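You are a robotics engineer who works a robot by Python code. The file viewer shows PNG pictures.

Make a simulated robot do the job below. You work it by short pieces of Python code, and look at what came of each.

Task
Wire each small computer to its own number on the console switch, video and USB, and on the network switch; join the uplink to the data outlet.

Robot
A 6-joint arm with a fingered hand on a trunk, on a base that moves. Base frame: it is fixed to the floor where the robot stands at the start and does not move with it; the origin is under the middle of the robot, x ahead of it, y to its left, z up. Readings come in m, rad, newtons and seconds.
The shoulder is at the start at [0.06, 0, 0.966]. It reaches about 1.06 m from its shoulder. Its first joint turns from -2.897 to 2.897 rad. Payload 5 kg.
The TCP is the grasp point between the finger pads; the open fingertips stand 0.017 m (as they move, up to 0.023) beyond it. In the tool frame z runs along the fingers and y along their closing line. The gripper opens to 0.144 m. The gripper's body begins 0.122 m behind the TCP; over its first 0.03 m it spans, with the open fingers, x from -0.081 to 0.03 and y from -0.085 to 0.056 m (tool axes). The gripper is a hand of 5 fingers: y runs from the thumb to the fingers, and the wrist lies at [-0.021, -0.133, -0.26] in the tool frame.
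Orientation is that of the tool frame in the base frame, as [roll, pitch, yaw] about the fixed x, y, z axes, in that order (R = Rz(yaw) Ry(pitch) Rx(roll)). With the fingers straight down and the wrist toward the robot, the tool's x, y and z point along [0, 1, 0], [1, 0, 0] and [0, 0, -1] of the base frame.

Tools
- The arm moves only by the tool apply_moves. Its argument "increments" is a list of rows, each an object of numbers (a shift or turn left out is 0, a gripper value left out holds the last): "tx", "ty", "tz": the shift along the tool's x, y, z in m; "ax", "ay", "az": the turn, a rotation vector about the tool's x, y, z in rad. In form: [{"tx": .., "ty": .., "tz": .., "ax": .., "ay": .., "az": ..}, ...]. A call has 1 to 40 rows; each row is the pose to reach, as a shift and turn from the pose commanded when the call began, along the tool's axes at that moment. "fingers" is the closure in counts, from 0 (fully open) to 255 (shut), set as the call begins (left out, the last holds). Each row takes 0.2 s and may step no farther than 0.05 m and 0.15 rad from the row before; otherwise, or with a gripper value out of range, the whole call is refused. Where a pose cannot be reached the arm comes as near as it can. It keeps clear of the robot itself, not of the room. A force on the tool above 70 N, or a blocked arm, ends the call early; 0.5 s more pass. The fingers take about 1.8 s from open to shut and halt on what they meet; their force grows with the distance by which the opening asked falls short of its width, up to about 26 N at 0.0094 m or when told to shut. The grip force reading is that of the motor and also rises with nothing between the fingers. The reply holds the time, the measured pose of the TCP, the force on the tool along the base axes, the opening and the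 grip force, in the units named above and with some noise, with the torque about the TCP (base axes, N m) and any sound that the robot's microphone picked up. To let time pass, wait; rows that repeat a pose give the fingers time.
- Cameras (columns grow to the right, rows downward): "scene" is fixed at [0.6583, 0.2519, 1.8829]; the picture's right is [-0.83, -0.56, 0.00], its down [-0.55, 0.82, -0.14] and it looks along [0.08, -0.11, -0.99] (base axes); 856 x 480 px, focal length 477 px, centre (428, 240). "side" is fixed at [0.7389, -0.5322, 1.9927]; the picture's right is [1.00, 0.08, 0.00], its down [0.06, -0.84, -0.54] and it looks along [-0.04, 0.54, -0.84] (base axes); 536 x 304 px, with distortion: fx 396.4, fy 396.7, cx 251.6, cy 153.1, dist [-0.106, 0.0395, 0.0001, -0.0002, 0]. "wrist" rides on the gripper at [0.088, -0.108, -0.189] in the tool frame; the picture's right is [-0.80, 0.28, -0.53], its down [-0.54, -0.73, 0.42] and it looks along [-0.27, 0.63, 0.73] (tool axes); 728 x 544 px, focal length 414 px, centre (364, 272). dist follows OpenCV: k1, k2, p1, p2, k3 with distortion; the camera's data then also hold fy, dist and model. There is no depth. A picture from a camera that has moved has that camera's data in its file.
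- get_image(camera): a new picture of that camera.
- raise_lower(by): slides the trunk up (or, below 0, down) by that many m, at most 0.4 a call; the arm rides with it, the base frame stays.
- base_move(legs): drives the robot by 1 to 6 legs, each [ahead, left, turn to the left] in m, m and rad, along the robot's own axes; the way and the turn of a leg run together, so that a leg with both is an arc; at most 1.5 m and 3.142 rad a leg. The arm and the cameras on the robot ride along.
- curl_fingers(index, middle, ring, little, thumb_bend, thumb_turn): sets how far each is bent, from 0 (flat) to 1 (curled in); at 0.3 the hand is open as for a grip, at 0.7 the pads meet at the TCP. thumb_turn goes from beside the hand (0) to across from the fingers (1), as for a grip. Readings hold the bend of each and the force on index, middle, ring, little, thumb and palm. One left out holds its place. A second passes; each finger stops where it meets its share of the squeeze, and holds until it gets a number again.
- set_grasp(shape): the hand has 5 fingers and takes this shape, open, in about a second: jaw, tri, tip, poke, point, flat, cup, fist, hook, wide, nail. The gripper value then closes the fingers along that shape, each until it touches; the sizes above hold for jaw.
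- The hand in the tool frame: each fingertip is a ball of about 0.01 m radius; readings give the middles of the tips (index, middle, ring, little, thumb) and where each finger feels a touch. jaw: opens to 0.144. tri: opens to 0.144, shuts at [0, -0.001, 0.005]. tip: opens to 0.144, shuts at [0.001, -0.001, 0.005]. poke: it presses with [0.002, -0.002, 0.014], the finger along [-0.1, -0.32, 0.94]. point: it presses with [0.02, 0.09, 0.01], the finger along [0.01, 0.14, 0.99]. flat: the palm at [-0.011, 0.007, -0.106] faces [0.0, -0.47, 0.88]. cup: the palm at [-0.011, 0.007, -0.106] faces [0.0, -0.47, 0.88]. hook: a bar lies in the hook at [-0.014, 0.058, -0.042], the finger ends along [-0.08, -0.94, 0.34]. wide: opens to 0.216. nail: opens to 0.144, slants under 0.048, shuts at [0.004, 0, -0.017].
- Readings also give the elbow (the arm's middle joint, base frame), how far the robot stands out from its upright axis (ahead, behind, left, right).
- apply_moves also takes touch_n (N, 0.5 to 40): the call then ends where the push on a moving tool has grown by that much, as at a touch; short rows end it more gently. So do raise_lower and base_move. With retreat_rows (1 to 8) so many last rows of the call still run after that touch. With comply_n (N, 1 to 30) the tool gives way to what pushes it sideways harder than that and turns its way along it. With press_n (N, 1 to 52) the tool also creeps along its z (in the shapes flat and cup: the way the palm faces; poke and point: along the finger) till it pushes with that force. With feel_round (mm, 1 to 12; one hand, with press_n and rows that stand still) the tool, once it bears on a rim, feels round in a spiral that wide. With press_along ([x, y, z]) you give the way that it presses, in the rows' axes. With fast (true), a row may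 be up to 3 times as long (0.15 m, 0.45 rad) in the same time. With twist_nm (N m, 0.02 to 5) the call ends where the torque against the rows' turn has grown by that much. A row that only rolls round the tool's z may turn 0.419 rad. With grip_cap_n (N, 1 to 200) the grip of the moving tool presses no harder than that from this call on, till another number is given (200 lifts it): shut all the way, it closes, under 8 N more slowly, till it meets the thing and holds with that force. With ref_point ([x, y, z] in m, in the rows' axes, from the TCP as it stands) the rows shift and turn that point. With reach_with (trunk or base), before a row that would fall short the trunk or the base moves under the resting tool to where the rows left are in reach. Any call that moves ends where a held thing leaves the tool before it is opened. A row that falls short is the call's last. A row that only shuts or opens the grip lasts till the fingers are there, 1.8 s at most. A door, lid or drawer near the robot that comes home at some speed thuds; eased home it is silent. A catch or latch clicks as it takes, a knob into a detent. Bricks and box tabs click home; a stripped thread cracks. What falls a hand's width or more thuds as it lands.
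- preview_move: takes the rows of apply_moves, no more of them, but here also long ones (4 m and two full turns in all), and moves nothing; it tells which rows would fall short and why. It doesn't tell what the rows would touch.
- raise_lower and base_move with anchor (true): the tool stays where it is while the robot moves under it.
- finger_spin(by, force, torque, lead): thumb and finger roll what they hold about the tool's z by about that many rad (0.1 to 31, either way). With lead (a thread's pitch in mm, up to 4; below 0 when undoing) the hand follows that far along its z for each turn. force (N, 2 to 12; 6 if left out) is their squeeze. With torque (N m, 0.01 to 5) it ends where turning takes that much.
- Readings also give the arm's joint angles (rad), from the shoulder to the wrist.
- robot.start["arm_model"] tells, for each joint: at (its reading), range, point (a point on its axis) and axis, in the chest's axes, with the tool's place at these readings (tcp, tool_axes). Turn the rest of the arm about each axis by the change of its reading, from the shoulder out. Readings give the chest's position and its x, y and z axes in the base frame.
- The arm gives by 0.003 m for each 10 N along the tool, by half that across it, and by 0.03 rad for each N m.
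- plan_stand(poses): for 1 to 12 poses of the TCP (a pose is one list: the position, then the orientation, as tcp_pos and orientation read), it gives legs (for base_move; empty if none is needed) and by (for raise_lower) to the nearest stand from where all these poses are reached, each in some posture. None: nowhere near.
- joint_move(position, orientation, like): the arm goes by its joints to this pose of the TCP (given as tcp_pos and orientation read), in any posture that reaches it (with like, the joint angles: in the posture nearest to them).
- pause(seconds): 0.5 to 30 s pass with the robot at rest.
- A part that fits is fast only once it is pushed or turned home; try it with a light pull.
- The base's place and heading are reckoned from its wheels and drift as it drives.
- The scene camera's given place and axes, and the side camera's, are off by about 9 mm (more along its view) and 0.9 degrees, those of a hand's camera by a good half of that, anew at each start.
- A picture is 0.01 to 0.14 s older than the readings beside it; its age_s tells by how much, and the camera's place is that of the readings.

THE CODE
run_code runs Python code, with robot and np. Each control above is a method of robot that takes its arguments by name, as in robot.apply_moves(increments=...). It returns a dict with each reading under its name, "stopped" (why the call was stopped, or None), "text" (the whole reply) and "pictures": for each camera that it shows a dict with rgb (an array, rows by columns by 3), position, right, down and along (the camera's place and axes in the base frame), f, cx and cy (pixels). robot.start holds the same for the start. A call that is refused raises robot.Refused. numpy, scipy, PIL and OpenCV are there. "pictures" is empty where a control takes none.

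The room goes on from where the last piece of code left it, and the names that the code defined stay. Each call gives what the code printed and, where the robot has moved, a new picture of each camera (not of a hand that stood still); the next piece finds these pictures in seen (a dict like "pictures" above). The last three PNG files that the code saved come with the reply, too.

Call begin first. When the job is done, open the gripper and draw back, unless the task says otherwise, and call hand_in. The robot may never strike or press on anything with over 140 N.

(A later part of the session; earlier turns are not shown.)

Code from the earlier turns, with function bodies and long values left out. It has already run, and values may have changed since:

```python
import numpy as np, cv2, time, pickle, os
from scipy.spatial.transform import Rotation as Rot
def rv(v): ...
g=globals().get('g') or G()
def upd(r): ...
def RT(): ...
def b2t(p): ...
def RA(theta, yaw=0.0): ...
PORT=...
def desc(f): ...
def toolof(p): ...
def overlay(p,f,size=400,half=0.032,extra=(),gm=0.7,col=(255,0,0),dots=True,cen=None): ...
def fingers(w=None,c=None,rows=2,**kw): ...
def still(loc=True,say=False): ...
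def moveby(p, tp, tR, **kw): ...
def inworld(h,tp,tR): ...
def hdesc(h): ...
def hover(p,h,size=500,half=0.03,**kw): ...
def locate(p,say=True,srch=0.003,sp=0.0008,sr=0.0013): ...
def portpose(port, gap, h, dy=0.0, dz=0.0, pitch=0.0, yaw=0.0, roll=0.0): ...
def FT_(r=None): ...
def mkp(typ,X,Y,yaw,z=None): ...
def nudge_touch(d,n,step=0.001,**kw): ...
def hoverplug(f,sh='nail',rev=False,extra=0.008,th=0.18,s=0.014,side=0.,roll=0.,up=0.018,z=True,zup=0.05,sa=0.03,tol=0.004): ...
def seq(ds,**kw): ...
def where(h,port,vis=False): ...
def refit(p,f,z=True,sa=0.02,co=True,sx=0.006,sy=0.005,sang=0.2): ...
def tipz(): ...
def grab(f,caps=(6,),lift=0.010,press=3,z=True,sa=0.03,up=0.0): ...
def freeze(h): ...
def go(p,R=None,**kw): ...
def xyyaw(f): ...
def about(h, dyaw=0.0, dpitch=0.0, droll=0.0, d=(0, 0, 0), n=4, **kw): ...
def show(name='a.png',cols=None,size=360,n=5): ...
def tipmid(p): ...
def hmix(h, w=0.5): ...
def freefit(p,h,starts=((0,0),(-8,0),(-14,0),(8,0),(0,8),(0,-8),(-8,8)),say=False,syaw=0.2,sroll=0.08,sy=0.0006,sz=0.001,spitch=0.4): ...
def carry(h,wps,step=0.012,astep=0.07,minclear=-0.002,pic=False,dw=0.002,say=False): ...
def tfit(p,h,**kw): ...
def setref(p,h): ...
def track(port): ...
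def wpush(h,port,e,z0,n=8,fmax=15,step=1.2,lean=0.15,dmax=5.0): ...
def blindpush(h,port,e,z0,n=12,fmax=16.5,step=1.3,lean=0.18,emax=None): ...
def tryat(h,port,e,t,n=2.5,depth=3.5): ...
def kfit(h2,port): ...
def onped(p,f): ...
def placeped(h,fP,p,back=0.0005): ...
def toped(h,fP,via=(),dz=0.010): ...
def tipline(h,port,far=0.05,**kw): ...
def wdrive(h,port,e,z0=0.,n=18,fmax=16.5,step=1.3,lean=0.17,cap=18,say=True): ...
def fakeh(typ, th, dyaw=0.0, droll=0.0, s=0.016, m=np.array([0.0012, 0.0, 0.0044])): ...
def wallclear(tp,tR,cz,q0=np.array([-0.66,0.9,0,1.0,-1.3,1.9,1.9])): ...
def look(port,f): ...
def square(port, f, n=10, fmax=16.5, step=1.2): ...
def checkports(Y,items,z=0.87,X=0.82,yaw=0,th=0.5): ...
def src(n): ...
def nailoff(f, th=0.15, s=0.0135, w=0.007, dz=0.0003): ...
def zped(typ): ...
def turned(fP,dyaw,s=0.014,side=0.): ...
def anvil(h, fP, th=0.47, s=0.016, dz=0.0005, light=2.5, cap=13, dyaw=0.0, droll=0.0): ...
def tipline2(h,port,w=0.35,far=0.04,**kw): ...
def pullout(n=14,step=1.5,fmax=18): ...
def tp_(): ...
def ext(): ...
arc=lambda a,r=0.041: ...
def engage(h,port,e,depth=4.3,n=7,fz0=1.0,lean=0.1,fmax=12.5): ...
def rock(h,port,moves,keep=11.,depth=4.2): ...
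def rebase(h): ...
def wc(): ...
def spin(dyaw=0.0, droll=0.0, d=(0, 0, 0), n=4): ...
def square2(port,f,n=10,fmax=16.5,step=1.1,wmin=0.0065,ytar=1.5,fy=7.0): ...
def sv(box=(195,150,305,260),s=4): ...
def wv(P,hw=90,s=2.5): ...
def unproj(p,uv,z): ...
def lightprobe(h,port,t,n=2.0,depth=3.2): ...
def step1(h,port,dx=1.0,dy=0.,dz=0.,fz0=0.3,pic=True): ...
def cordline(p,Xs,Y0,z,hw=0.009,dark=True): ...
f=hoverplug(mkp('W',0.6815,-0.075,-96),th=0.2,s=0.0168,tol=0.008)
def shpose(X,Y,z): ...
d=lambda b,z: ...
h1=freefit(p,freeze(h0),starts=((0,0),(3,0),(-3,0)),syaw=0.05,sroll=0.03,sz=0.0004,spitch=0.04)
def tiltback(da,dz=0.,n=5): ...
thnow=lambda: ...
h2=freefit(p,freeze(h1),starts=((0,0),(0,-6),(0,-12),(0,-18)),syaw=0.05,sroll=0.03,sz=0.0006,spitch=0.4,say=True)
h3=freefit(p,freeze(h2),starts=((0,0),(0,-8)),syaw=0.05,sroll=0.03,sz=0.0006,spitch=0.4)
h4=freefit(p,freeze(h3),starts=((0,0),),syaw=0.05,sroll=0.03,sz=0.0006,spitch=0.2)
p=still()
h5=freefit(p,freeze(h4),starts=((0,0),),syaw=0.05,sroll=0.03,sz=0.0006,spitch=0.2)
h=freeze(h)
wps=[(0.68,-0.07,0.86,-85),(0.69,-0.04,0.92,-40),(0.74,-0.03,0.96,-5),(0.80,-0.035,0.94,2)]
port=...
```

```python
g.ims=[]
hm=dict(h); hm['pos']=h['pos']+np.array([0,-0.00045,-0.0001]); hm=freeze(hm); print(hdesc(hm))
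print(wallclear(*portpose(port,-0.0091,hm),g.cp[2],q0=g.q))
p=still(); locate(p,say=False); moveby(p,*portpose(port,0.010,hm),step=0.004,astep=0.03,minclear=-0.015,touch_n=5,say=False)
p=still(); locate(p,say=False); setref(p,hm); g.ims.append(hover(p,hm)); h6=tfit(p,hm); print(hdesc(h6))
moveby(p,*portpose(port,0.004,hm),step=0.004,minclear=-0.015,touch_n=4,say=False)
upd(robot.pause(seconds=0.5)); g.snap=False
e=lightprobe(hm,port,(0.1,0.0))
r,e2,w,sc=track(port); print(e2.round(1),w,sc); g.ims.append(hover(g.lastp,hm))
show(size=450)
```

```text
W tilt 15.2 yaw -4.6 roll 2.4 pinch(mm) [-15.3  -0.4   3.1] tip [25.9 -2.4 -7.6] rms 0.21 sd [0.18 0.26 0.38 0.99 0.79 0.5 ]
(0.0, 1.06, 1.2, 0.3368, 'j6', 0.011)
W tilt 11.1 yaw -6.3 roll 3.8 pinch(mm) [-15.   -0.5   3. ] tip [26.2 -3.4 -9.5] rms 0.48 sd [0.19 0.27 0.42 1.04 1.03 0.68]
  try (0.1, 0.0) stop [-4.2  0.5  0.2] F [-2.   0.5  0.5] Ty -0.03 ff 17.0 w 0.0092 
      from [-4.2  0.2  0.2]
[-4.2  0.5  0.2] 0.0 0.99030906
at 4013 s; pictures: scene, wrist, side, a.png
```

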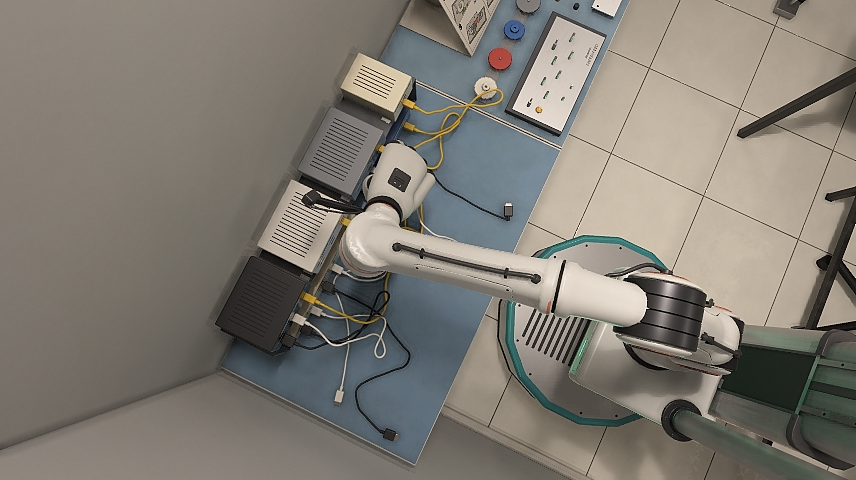

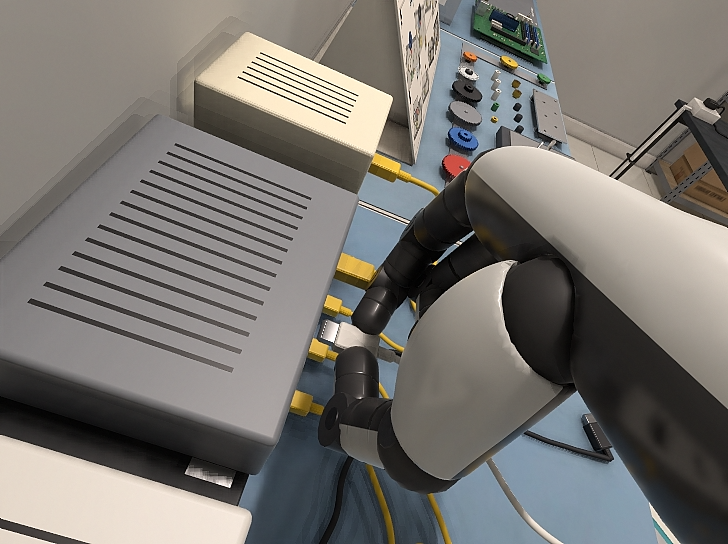

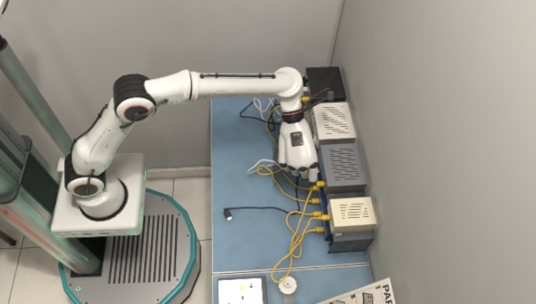

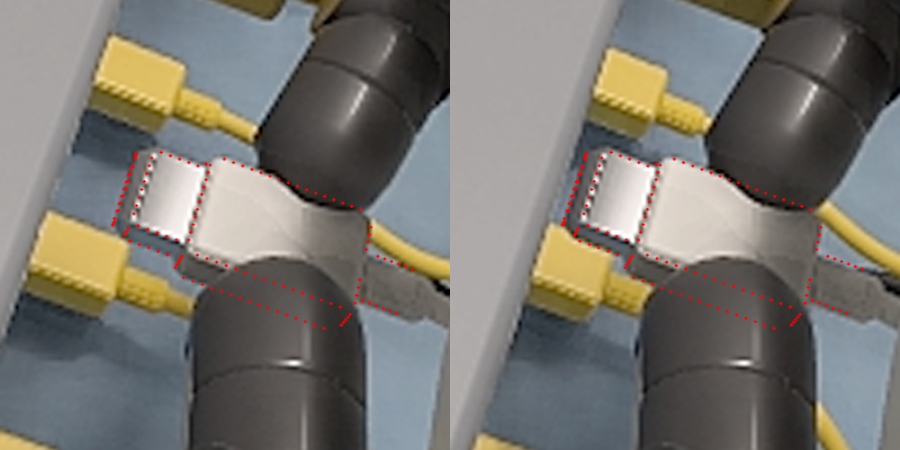

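```python
print(tipz(), g.r['finger forces']); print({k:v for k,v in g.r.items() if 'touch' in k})
print(Rot.from_matrix(RT().T@g.R@RA(0,0).T@RT()).as_euler('ZYX',degrees=True).round(1))
T=np.array(g.r['fingertips']); print([(b2t(g.p+g.R@t)*1000).round(1) for t in (T[0],T[4])], PORT[port])
seq([(-2,0,0),(-5,0,0),(-8,0,0),(-8,0,0)]); print(tipz())
print(src('plugclear')); print(src('focc'))
```

```text
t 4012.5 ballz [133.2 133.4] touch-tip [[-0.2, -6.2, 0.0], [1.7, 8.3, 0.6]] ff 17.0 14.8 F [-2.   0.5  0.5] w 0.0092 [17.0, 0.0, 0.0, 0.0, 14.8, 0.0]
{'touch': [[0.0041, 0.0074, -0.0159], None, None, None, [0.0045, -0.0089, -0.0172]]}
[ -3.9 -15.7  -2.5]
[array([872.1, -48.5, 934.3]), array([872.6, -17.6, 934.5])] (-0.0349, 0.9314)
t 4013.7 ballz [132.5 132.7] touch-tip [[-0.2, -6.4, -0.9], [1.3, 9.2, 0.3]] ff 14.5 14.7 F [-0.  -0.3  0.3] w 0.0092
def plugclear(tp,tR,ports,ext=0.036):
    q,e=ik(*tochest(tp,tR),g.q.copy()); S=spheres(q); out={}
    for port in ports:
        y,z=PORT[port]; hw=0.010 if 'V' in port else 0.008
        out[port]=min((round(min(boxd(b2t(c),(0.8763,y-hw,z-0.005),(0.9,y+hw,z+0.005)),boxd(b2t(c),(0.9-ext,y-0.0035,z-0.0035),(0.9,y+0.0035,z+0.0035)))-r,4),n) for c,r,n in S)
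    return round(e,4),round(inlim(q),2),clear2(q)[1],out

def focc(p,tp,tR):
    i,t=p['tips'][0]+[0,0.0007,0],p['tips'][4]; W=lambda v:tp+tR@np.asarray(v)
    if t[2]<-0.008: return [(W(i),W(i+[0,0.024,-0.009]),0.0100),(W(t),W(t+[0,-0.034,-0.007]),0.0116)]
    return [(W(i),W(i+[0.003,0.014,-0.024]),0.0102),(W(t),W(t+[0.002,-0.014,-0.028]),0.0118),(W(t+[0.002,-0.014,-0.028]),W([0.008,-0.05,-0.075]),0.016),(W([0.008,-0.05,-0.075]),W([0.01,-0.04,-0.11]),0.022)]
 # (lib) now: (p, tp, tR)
at 4014 s; pictures: scene, wrist, side
```

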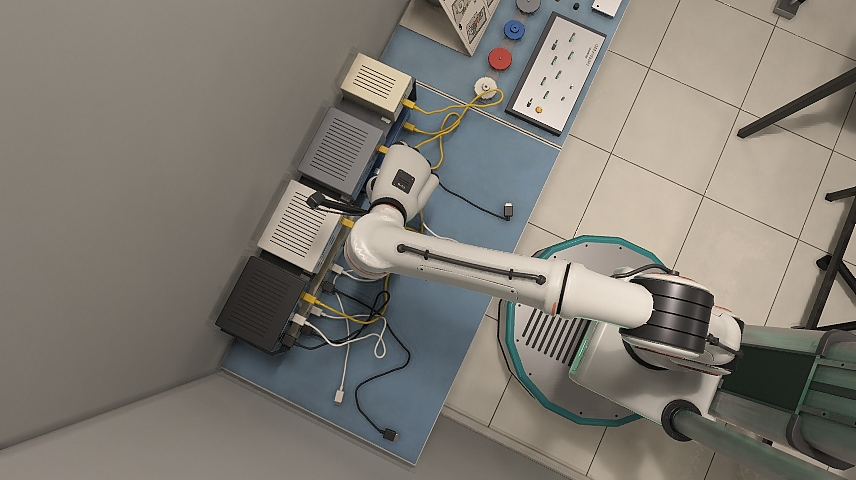

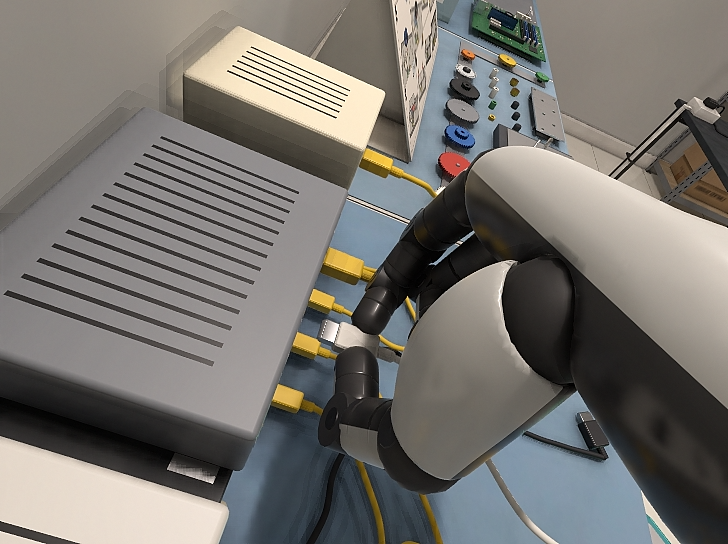

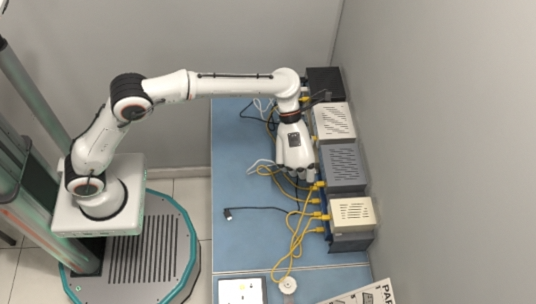

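```python
g.ims=[]
about(hm,droll=-4.0,n=6); upd(robot.pause(seconds=0.5)); e,a,_=where(hm,port); print(e.round(1),a.round(1))
seq([(3,0,0),(6,0,0),(8,0,0),(8,0,0)],touch_n=3); upd(robot.pause(seconds=0.5)); print(tipz())
e=lightprobe(hm,port,(0.1,0.0),n=2.5)
r,e2,w,sc=track(port); print(e2.round(1),w,sc,tipz()); g.ims.append(hover(g.lastp,hm))
show(size=450)
```

```text
[-11.2  -0.3  -0.8] [ 0.3 -0.4 -4.1]
t 4017.1 ballz [133.8 132.2] touch-tip [[-0.5, -6.6, 0.7], [1.8, 8.7, 0.7]] ff 14.2 14.3 F [ 0.1  0.  -0.4] w 0.0095
  try (0.1, 0.0) stop [-2.5  0.2  0.4] F [-0.9  0.2  0.6] Ty -0.00 ff 14.1 w 0.0097 
      from [-2.7  0.3  0.2]
[-2.2 -0.5  0.8] 2.0 0.9717122 t 4020.2 ballz [135.1 133.4] touch-tip [[-0.4, -6.9, 0.0], [0.8, 8.5, -0.4]] ff 14.1 12.9 F [-0.9  0.2  0.6] w 0.0097
at 4020 s; pictures: scene, wrist, side, a.png
```

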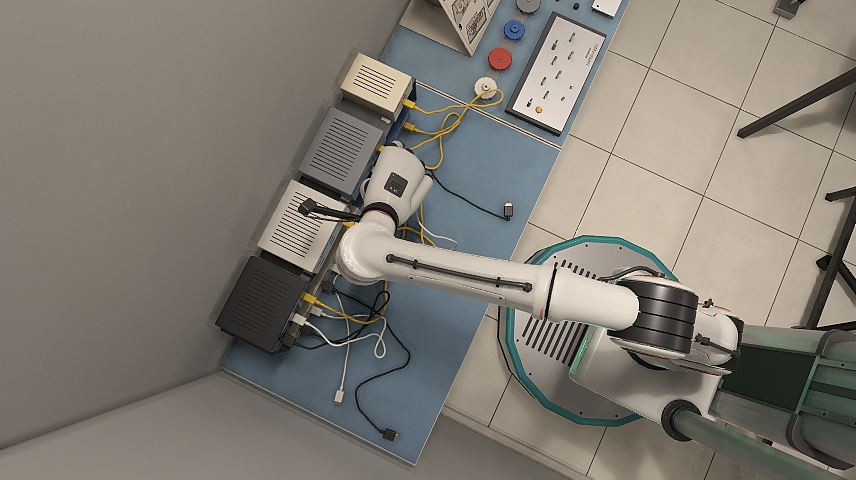

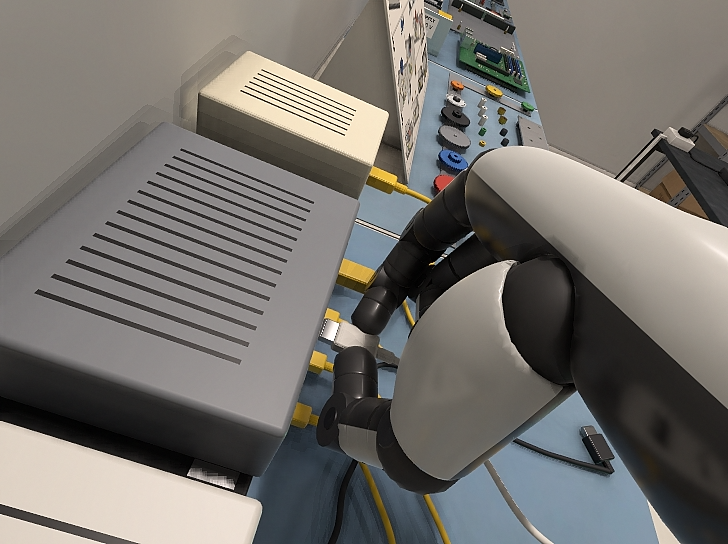

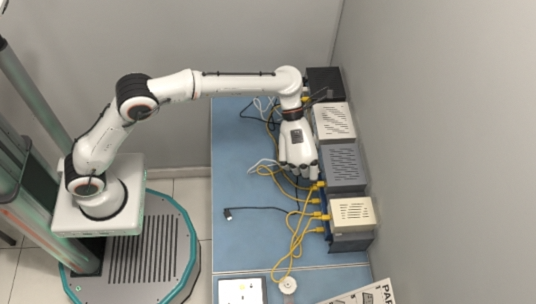

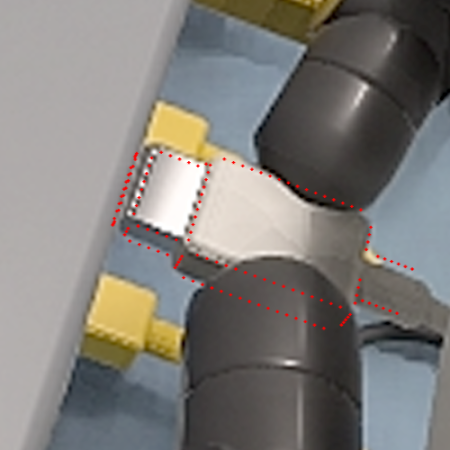

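```python
seq([(-2,0,0),(-5,0,0),(-9,0,0),(-14,0,0),(-20,0,0),(-20,0,0)]); print(tipz())
import types
names=[k for k,v in globals().items() if isinstance(v,types.FunctionType)]
print(' '.join(names))
```

```text
t 4021.7 ballz [134.5 132.9] touch-tip [[0.2, -7.4, 0.6], [-0.1, 8.4, 0.1]] ff 12.8 12.9 F [ 0.8 -0.  -0.9] w 0.0097
crop least_squares Rm rpy rv camR ray proj onplane tri S W D fk ik inlim ikall upd tochest brief RT t2b b2t spheres boxd clear interp checkpath rows_for go snap RA RB montage handview d look dirs epi epi2 nd setcam scat ortho gridmap gam topgrid topmap map_coordinates gaussian_filter boxes edge_samples sample_pts hitbox hitcaps visible silh feat search fitplug overlay flat desc frompx mid toolof toolcam patches locate campose aim RV near flatprior tipover touchdown counts fingers yawof focc graspose turn_to still refit moveby bodyprob region hullfaces mesh render down occmask ycc synfit coarse intool inworld hdesc inhand hover touchdown2 setmode shape mk grip at topplane allpatches portpose tiperr src nudge FT_ state seat probe st portplug plugged snd rd rs park overview local survey mkp fitfree sweep hoverplug grab nudge_touch check plugpose carry setdown show pathscore trunk_for reseat edgescore regrab seq where lineup findhole tipz pressdown clear2 prl pr tiltfit overped approach feel letgo verify fat pointshape fpos slide DOWN fdown fup squeeze freeze ymid pitchfit hunt pushhome cordgrab scenecrop _go0 sv toport finish pick crook tipgrip drive cordlay bp frompix xyyaw TT about cordmove nailpush plugclear cordpoint onped relped placeped tipmid tippick hmix vpush freefit frompix2 tfit probe2 seendepth tryat wpush setref _warp track blindpush kfit zped toped tipline wdrive fakeh wallclear square checkports nailoff turned anvil tipline2 pullout tp_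 ext arc engage rock rebase wc spin square2 wv unproj lightprobe step1 cordline shpose tiltback thnow
at 4022 s; pictures: scene, wrist, side
```

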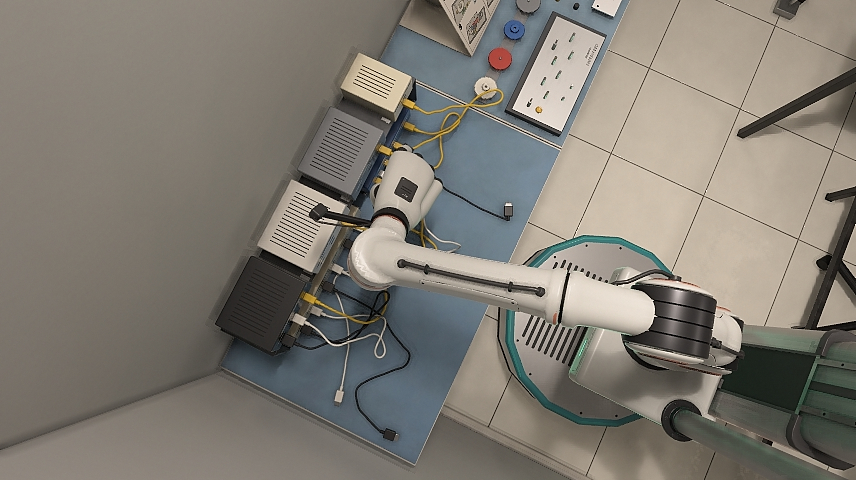

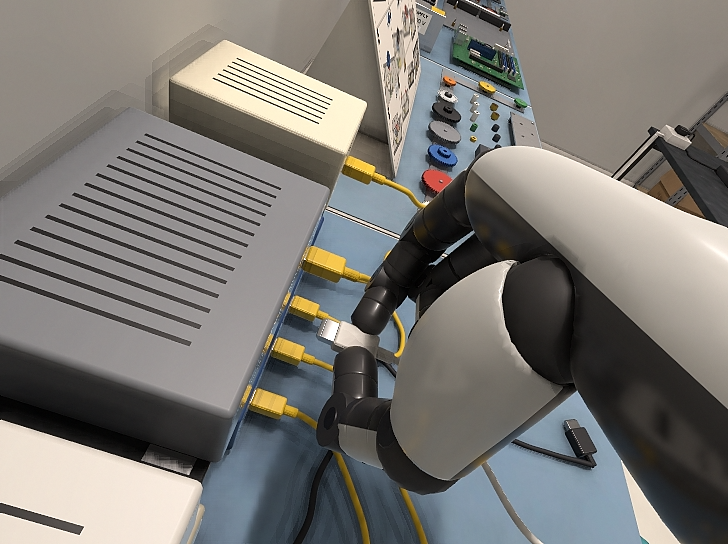

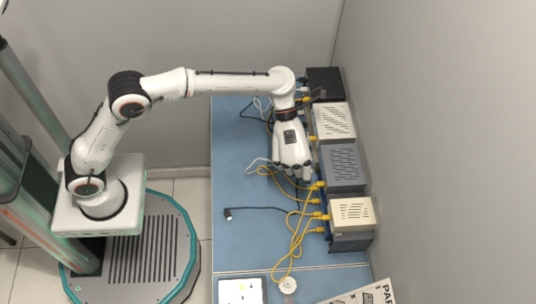

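```python
for n in ['zped','onped','relped','overped','toped','placeped','tippick']:
    try: print(src(n))
    except Exception as ex: print(n,ex)
```

```text
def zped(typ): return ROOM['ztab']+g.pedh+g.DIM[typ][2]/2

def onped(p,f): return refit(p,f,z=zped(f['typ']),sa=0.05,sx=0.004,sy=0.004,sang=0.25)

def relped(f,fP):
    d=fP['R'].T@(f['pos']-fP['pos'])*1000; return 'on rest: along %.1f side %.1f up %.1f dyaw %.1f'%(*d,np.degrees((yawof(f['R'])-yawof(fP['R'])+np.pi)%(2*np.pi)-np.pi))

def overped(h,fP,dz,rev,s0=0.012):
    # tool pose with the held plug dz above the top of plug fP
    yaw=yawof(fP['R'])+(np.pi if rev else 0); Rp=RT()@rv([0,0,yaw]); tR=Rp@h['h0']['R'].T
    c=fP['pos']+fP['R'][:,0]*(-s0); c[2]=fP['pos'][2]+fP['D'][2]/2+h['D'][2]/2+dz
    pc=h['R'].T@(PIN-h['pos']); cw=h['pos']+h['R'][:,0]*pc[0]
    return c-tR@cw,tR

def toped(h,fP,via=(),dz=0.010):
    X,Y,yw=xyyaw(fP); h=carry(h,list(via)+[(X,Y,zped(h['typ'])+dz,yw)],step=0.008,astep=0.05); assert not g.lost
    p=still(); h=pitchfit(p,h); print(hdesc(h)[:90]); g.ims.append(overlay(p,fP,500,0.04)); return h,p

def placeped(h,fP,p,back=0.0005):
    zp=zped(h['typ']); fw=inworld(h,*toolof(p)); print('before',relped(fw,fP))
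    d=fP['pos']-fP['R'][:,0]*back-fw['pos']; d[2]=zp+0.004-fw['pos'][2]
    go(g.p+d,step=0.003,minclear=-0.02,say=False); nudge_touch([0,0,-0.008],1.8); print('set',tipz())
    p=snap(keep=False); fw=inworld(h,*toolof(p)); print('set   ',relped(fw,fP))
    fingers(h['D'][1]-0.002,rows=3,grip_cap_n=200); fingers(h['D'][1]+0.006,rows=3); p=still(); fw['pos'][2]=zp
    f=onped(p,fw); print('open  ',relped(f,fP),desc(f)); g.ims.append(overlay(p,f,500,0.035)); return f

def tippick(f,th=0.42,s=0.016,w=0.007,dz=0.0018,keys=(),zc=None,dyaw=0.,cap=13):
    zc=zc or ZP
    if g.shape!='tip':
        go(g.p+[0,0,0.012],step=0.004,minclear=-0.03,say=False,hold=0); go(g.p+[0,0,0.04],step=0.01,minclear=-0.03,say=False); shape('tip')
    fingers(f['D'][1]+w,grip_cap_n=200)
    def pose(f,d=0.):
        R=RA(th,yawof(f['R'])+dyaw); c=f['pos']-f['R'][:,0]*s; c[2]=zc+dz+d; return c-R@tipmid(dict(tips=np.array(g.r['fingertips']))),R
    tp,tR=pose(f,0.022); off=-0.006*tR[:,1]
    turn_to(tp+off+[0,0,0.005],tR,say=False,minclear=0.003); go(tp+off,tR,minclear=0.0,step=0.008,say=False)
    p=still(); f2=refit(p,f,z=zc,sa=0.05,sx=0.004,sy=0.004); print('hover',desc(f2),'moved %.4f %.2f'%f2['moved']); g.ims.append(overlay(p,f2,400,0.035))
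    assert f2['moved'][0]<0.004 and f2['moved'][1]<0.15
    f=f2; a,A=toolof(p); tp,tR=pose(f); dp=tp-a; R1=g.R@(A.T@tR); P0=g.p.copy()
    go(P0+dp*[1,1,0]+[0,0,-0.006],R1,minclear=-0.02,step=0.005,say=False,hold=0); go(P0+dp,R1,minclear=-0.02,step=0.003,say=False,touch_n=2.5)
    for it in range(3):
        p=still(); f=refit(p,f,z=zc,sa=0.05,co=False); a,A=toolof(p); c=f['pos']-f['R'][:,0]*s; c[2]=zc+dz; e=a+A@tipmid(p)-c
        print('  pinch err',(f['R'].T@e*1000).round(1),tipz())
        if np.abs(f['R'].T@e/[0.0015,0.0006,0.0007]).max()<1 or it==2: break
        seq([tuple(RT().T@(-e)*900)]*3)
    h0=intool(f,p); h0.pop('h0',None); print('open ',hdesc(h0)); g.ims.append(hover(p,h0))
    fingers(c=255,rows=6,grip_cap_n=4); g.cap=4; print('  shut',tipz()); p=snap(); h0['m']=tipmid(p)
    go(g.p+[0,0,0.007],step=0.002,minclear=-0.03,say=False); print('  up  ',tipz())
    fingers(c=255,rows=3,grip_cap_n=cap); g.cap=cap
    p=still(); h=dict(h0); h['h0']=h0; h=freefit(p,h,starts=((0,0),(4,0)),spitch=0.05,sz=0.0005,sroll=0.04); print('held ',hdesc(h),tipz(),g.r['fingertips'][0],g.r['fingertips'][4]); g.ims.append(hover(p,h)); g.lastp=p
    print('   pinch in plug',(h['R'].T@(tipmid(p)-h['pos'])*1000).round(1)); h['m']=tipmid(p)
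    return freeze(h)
at 4022 s; pictures: none, as the robot has not moved
```

```python
g.ims=[]
p=still(); hN=tfit(p,hm); print(hdesc(hN)); hN=freeze(hmix(hN,0.4))
wps=[(0.80,-0.035,0.94,0),(0.72,-0.03,0.93,-15),(0.68,-0.025,0.86,-45),(0.675,-0.025,0.818,-55)]
carry(hN,wps,step=0.008,astep=0.05,dw=0.0015)
p=still(); fK=refit(p,mkp('K',0.607,-0.119,-65)); print(desc(fK)); g.ims.append(overlay(p,fK,500,0.04)); g.ims.append(hover(p,hN))
show(size=450)
```

```text
W tilt 8.5 yaw -4.8 roll 4.3 pinch(mm) [-15.2  -0.8   2.9] tip [ 26.7  -3.1 -10.6] rms 0.42 sd [0.18 0.28 0.42 0.88 0.75 0.57]
  [0.675, -0.025, 0.818, -55.0] t 4031.2 ballz [18.8 18.4] touch-tip [[-0.2, -5.9, -0.3], [1.2, 8.1, -0.4]] ff 14.5 14.7 F [-0.2  0.  -0.4] w 0.0098
K pos [ 0.6071 -0.116   0.8059] yaw/pitch/roll [-65.7  -0.2   0.7] n 1 rms 0.24 sd [0.27 0.26 0.28]
at 4032 s; pictures: scene, wrist, side, a.png
```

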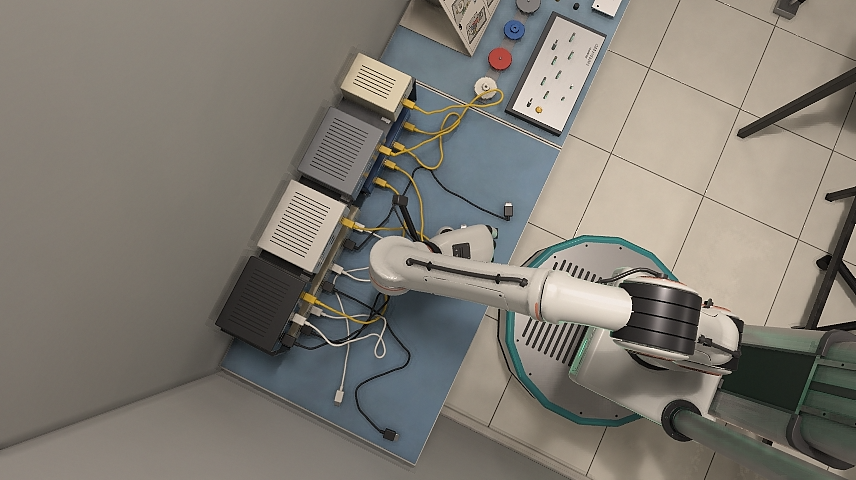

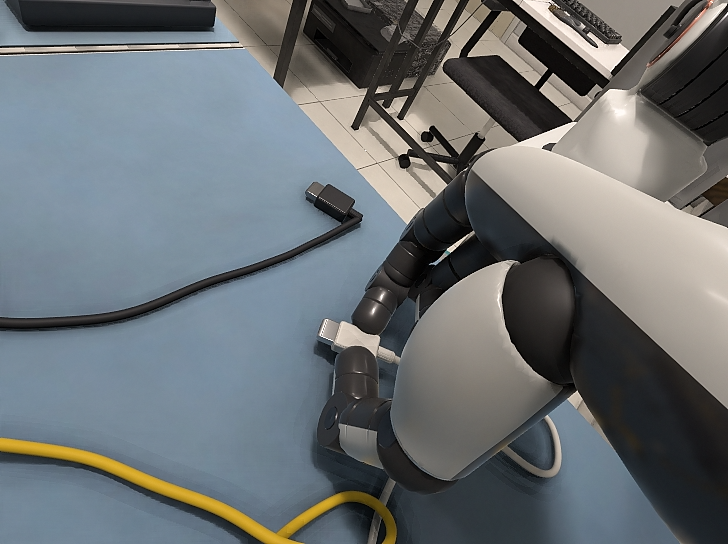

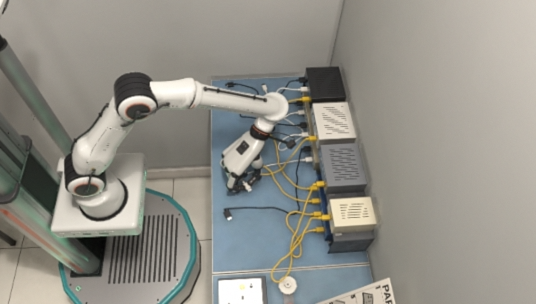

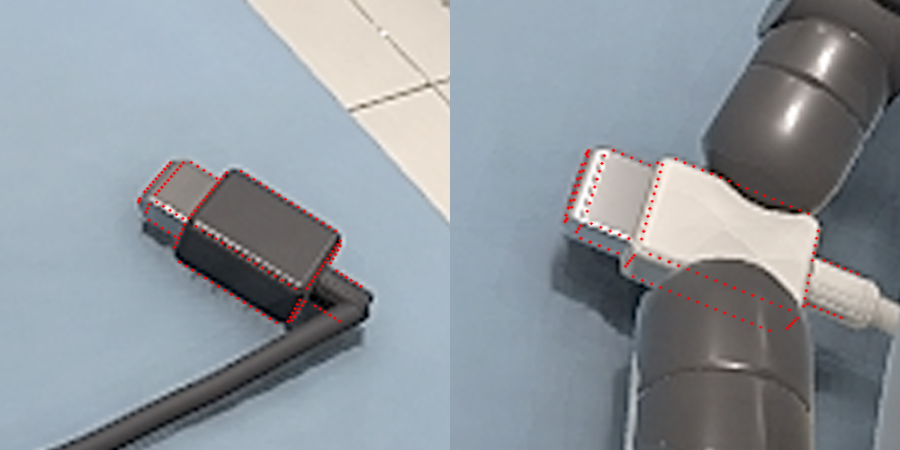

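```python
g.ims=[]
nudge_touch([0,0,-0.012],2.5); print(tipz())
fingers(0.022,rows=4,grip_cap_n=200); p=still(); fw=inworld(hN,*toolof(p)); X,Y,yw=xyyaw(fw); print(X,Y,yw)
go(g.p+[0,0,0.02],step=0.005,minclear=-0.03,say=False)
f=hoverplug(mkp('W',X,Y,yw),th=0.3,s=0.019,tol=0.009)
h=grab(f,caps=(5,8),lift=0.012); g.cap=8
show(size=380)
```

```text
t 4034.5 ballz [10.7 11.4] touch-tip [[-0.2, -4.5, -0.4], [1.0, 7.9, 0.6]] ff 15.3 15.7 F [ 0.4  0.9 -0.1] w 0.0102
0.6758640347675464 -0.024442788914417344 -55.02483487944736
hover W pos [ 0.6724 -0.0281  0.8047] yaw/pitch/roll [-77.   -0.3   0.5] n 1 rms 0.17 sd [0.15 0.15 0.28] moved 0.0050 0.38 edge 71 loc None w 0.0236
Traceback (most recent call last):
  File "code448", line 5, in <module>
    f=hoverplug(mkp('W',X,Y,yw),th=0.3,s=0.019,tol=0.009)
RuntimeError: hover fit doubtful
at 4043 s; pictures: scene, wrist, side, a.png
```

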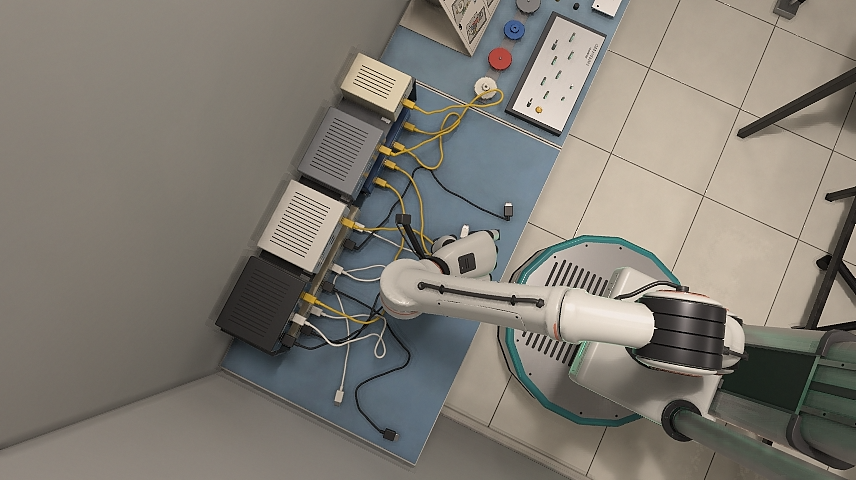

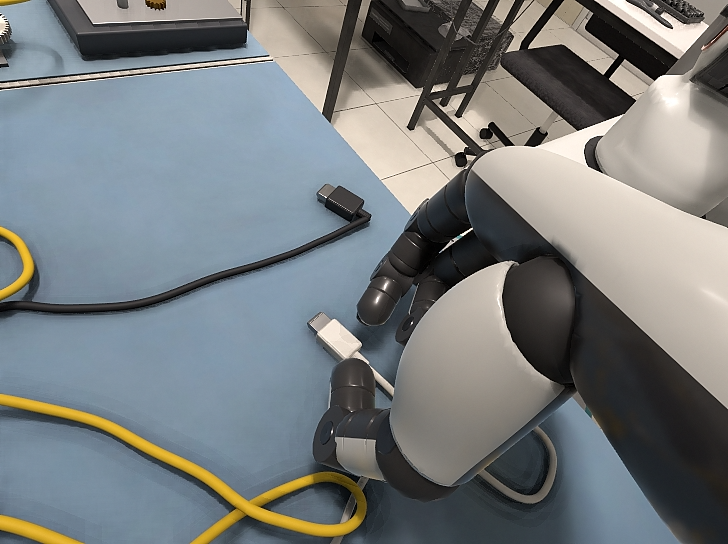

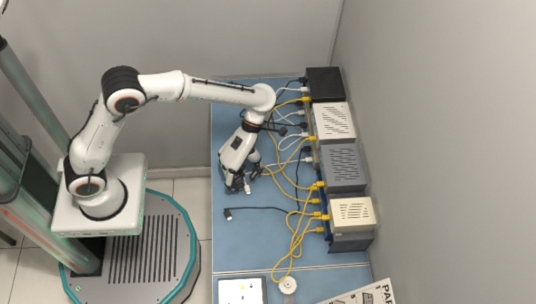

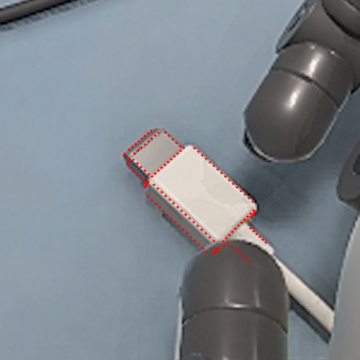

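```python
f=hoverplug(g.f,th=0.3,s=0.019,tol=0.005)
h=grab(f,caps=(5,8),lift=0.012); g.cap=8
show(size=380)
```

```text
hover W pos [ 0.6727 -0.0286  0.8048] yaw/pitch/roll [-77.   -0.3   0.2] n 1 rms 0.24 sd [0.19 0.1  0.27] moved 0.0006 0.01 edge 62 loc None w 0.0236
down t 4051.7 ballz [ 9.1 10.7] touch-tip [None, [-3.6, 7.9, 11.1]] ff 0.1 2.7 F [-0.2  0.4  2.6] w 0.0243 [0.1, 0.0, 0.1, 0.0, 2.7, 0.0]
height fix 0.0003
open  W tilt 17.8 yaw 0.1 roll 1.3 pinch(mm) [-18.8  -1.7   5.7] tip [28.2 -1.7 -3.1] rms 0.20 sd [0.18 0.1  0.27 0.67 0.98 0.62]
shut  W tilt 16.5 yaw -1.7 roll 1.6 pinch(mm) [-18.5  -0.9   5.9] tip [28.1 -1.8 -3.5] rms 0.21 sd [0.17 0.25 0.37 0.77 0.99 0.64] 
 t 4053.9 ballz [8.3 9.8] touch-tip [[-0.2, -8.5, 0.7], [-2.8, 8.3, 4.6]] ff 2.7 4.1 F [-0.2  0.1  1.1] w 0.0116
held  W tilt 16.1 yaw -1.0 roll 0.1 pinch(mm) [-18.6  -0.5   6.8] tip [28.  -1.  -2.8] rms 0.23 sd [0.2  0.32 0.47 0.97 1.01 0.65] ff 2.8 2.6 w 0.0115
t 4055.7 ballz [20.  21.5] touch-tip [[0.4, -8.2, 0.5], [-1.1, 9.0, 2.6]] ff 2.8 2.6 F [ 0.3 -0.1 -0.1] w 0.0115
at 4056 s; pictures: scene, wrist, side, a.png
```

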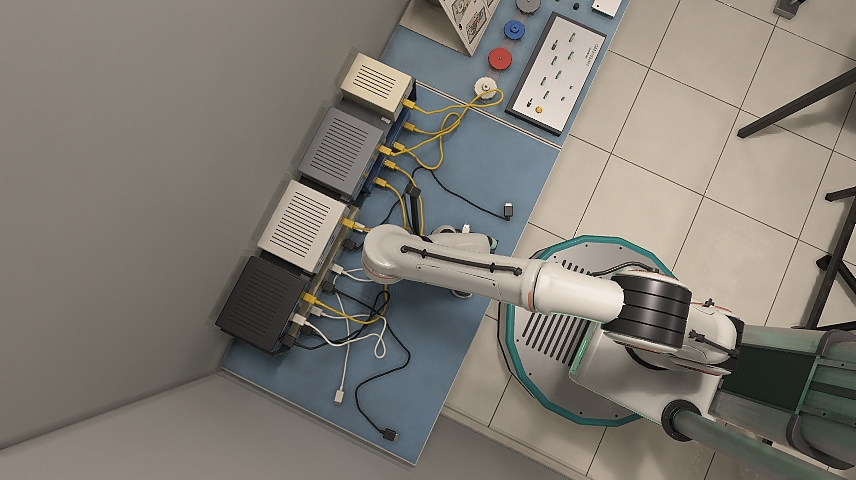

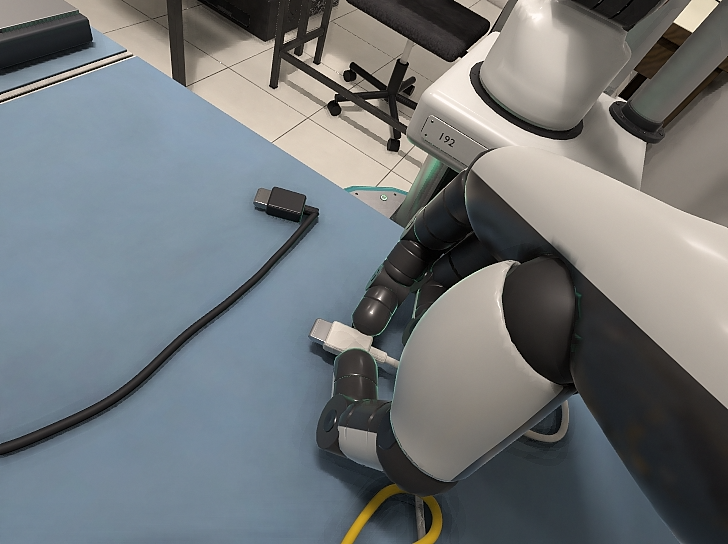

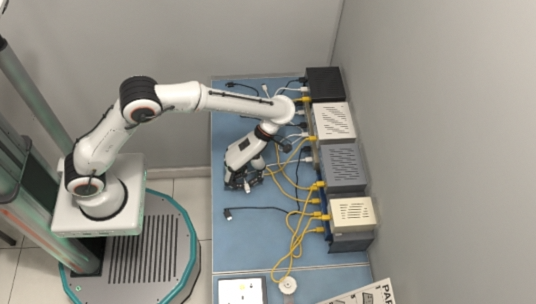

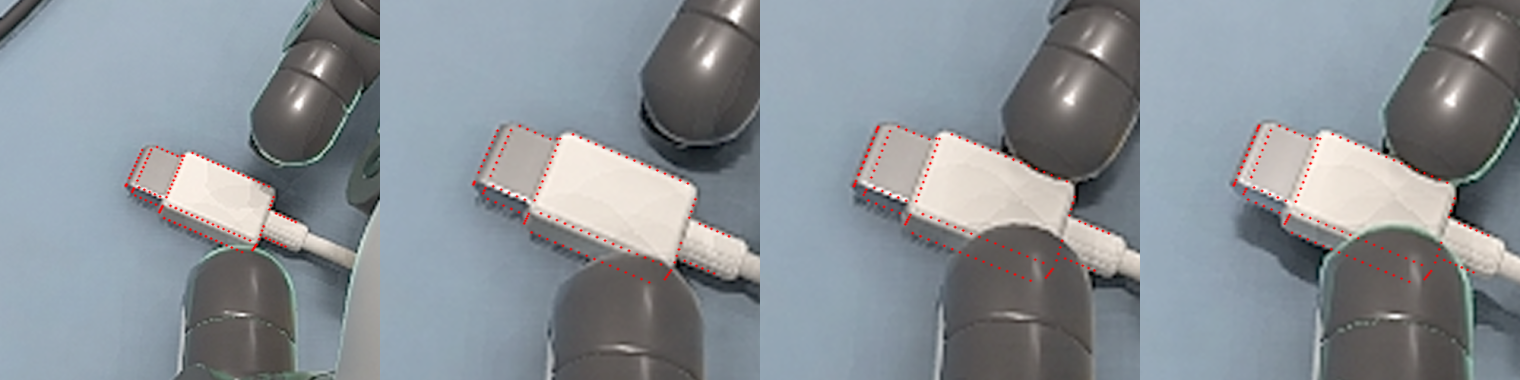

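```python
g.ims=[]
hB=freeze(h); X,Y,yw=xyyaw(fK); ux=np.array([np.cos(np.radians(yw)),np.sin(np.radians(yw))])
carry(hB,[(0.65,-0.05,0.83,-72),(X-0.035*ux[0],Y-0.035*ux[1],0.832,yw)],step=0.007,astep=0.05,dw=0.0015)
p=still(); fK2=refit(p,fK); print(desc(fK2)); g.ims.append(overlay(p,fK2,500,0.04))
hB2=tfit(p,hB); print(hdesc(hB2)); g.ims.append(hover(p,hB2))
show(size=450)
```

```text
[0.593, -0.084, 0.832, -65.706] t 4059.4 ballz [36.1 38.5] touch-tip [[-0.7, -7.8, 2.0], [-1.6, 10.2, 3.9]] ff 2.8 2.7 F [ 0.   0.2 -0.2] w 0.0115
K pos [ 0.607  -0.1164  0.8057] yaw/pitch/roll [-65.6  -0.6   1.2] n 1 rms 0.28 sd [0.13 0.13 0.27]
W tilt 13.6 yaw -1.3 roll -0.3 pinch(mm) [-18.3  -0.7   6.7] tip [28.4 -1.3 -4. ] rms 0.28 sd [0.17 0.24 0.36 0.78 0.81 0.53]
at 4060 s; pictures: scene, wrist, side, a.png
```

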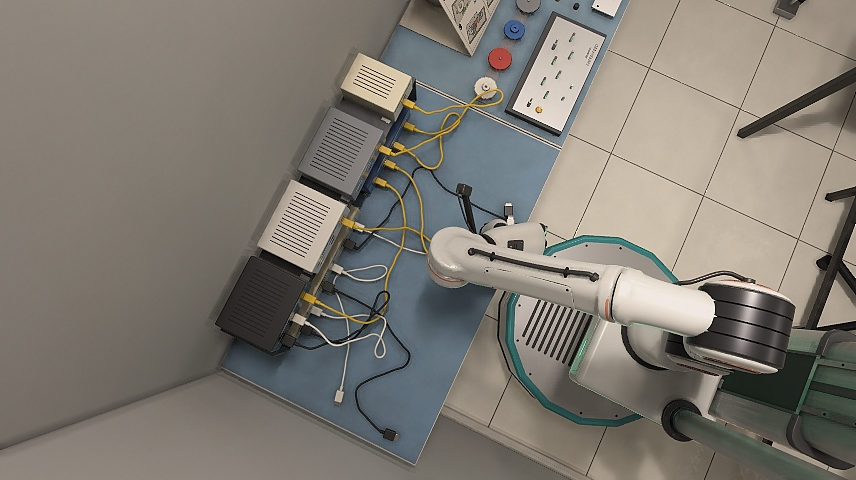

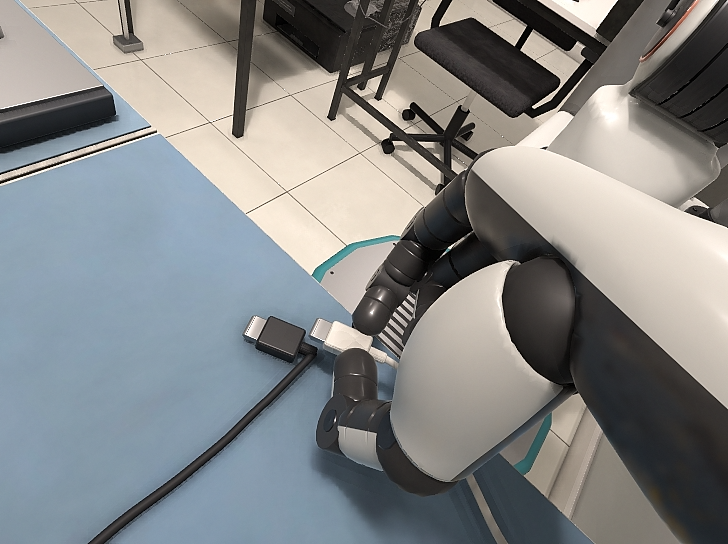

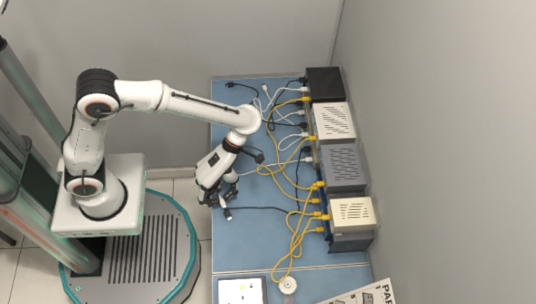

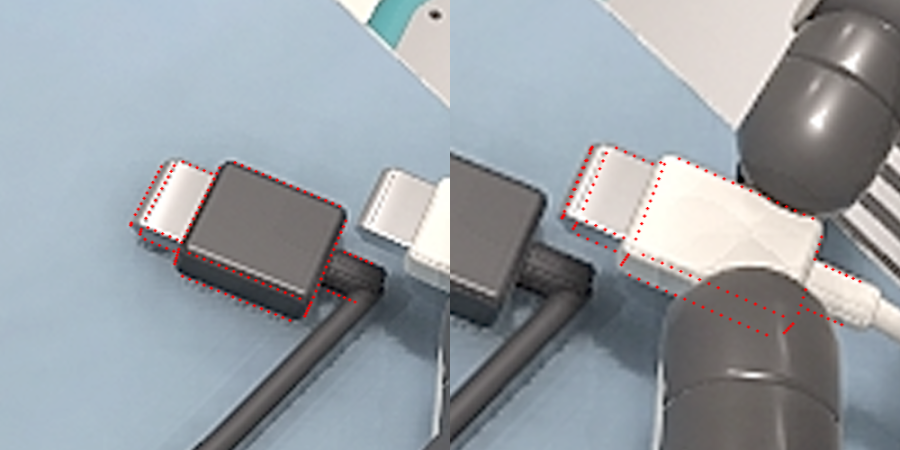

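```python
import time
for n in ['moveby','seq','about','freefit','counts']:
    print(src(n))
```

```text
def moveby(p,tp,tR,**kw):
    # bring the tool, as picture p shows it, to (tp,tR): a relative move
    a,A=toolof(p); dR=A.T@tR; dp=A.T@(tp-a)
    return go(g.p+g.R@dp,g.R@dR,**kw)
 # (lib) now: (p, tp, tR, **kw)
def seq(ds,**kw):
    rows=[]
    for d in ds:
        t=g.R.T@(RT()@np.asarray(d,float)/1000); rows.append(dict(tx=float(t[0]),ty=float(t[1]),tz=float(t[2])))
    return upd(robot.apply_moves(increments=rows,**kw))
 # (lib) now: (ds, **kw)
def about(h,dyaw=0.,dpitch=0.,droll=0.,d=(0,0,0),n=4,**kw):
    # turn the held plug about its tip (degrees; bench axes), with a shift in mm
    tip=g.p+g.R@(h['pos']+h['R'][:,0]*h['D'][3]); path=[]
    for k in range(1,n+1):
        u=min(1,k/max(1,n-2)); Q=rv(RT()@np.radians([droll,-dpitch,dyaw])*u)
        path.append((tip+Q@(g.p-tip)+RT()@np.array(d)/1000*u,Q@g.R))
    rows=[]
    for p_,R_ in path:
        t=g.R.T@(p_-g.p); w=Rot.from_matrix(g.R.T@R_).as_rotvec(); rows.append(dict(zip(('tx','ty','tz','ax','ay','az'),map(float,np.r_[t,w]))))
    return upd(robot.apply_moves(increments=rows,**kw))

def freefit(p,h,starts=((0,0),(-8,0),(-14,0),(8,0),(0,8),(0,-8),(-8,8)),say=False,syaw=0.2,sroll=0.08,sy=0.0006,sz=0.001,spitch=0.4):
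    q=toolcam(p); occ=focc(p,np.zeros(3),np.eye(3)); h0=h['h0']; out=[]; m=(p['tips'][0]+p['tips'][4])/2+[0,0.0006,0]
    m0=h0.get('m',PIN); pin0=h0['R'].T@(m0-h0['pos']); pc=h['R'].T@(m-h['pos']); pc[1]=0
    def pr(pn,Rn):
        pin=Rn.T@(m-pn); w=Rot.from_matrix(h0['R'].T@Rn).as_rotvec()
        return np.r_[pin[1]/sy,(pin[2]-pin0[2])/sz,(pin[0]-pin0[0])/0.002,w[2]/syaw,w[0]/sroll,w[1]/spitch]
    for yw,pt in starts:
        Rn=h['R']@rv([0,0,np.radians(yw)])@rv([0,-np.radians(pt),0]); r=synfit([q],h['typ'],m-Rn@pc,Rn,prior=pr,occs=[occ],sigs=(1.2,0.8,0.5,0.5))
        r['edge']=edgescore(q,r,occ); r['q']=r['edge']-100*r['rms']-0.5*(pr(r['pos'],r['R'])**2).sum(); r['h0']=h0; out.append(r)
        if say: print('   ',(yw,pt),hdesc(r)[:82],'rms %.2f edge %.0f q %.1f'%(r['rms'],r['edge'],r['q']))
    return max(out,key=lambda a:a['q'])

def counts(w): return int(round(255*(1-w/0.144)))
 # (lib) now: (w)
at 4060 s; pictures: none, as the robot has not moved
```

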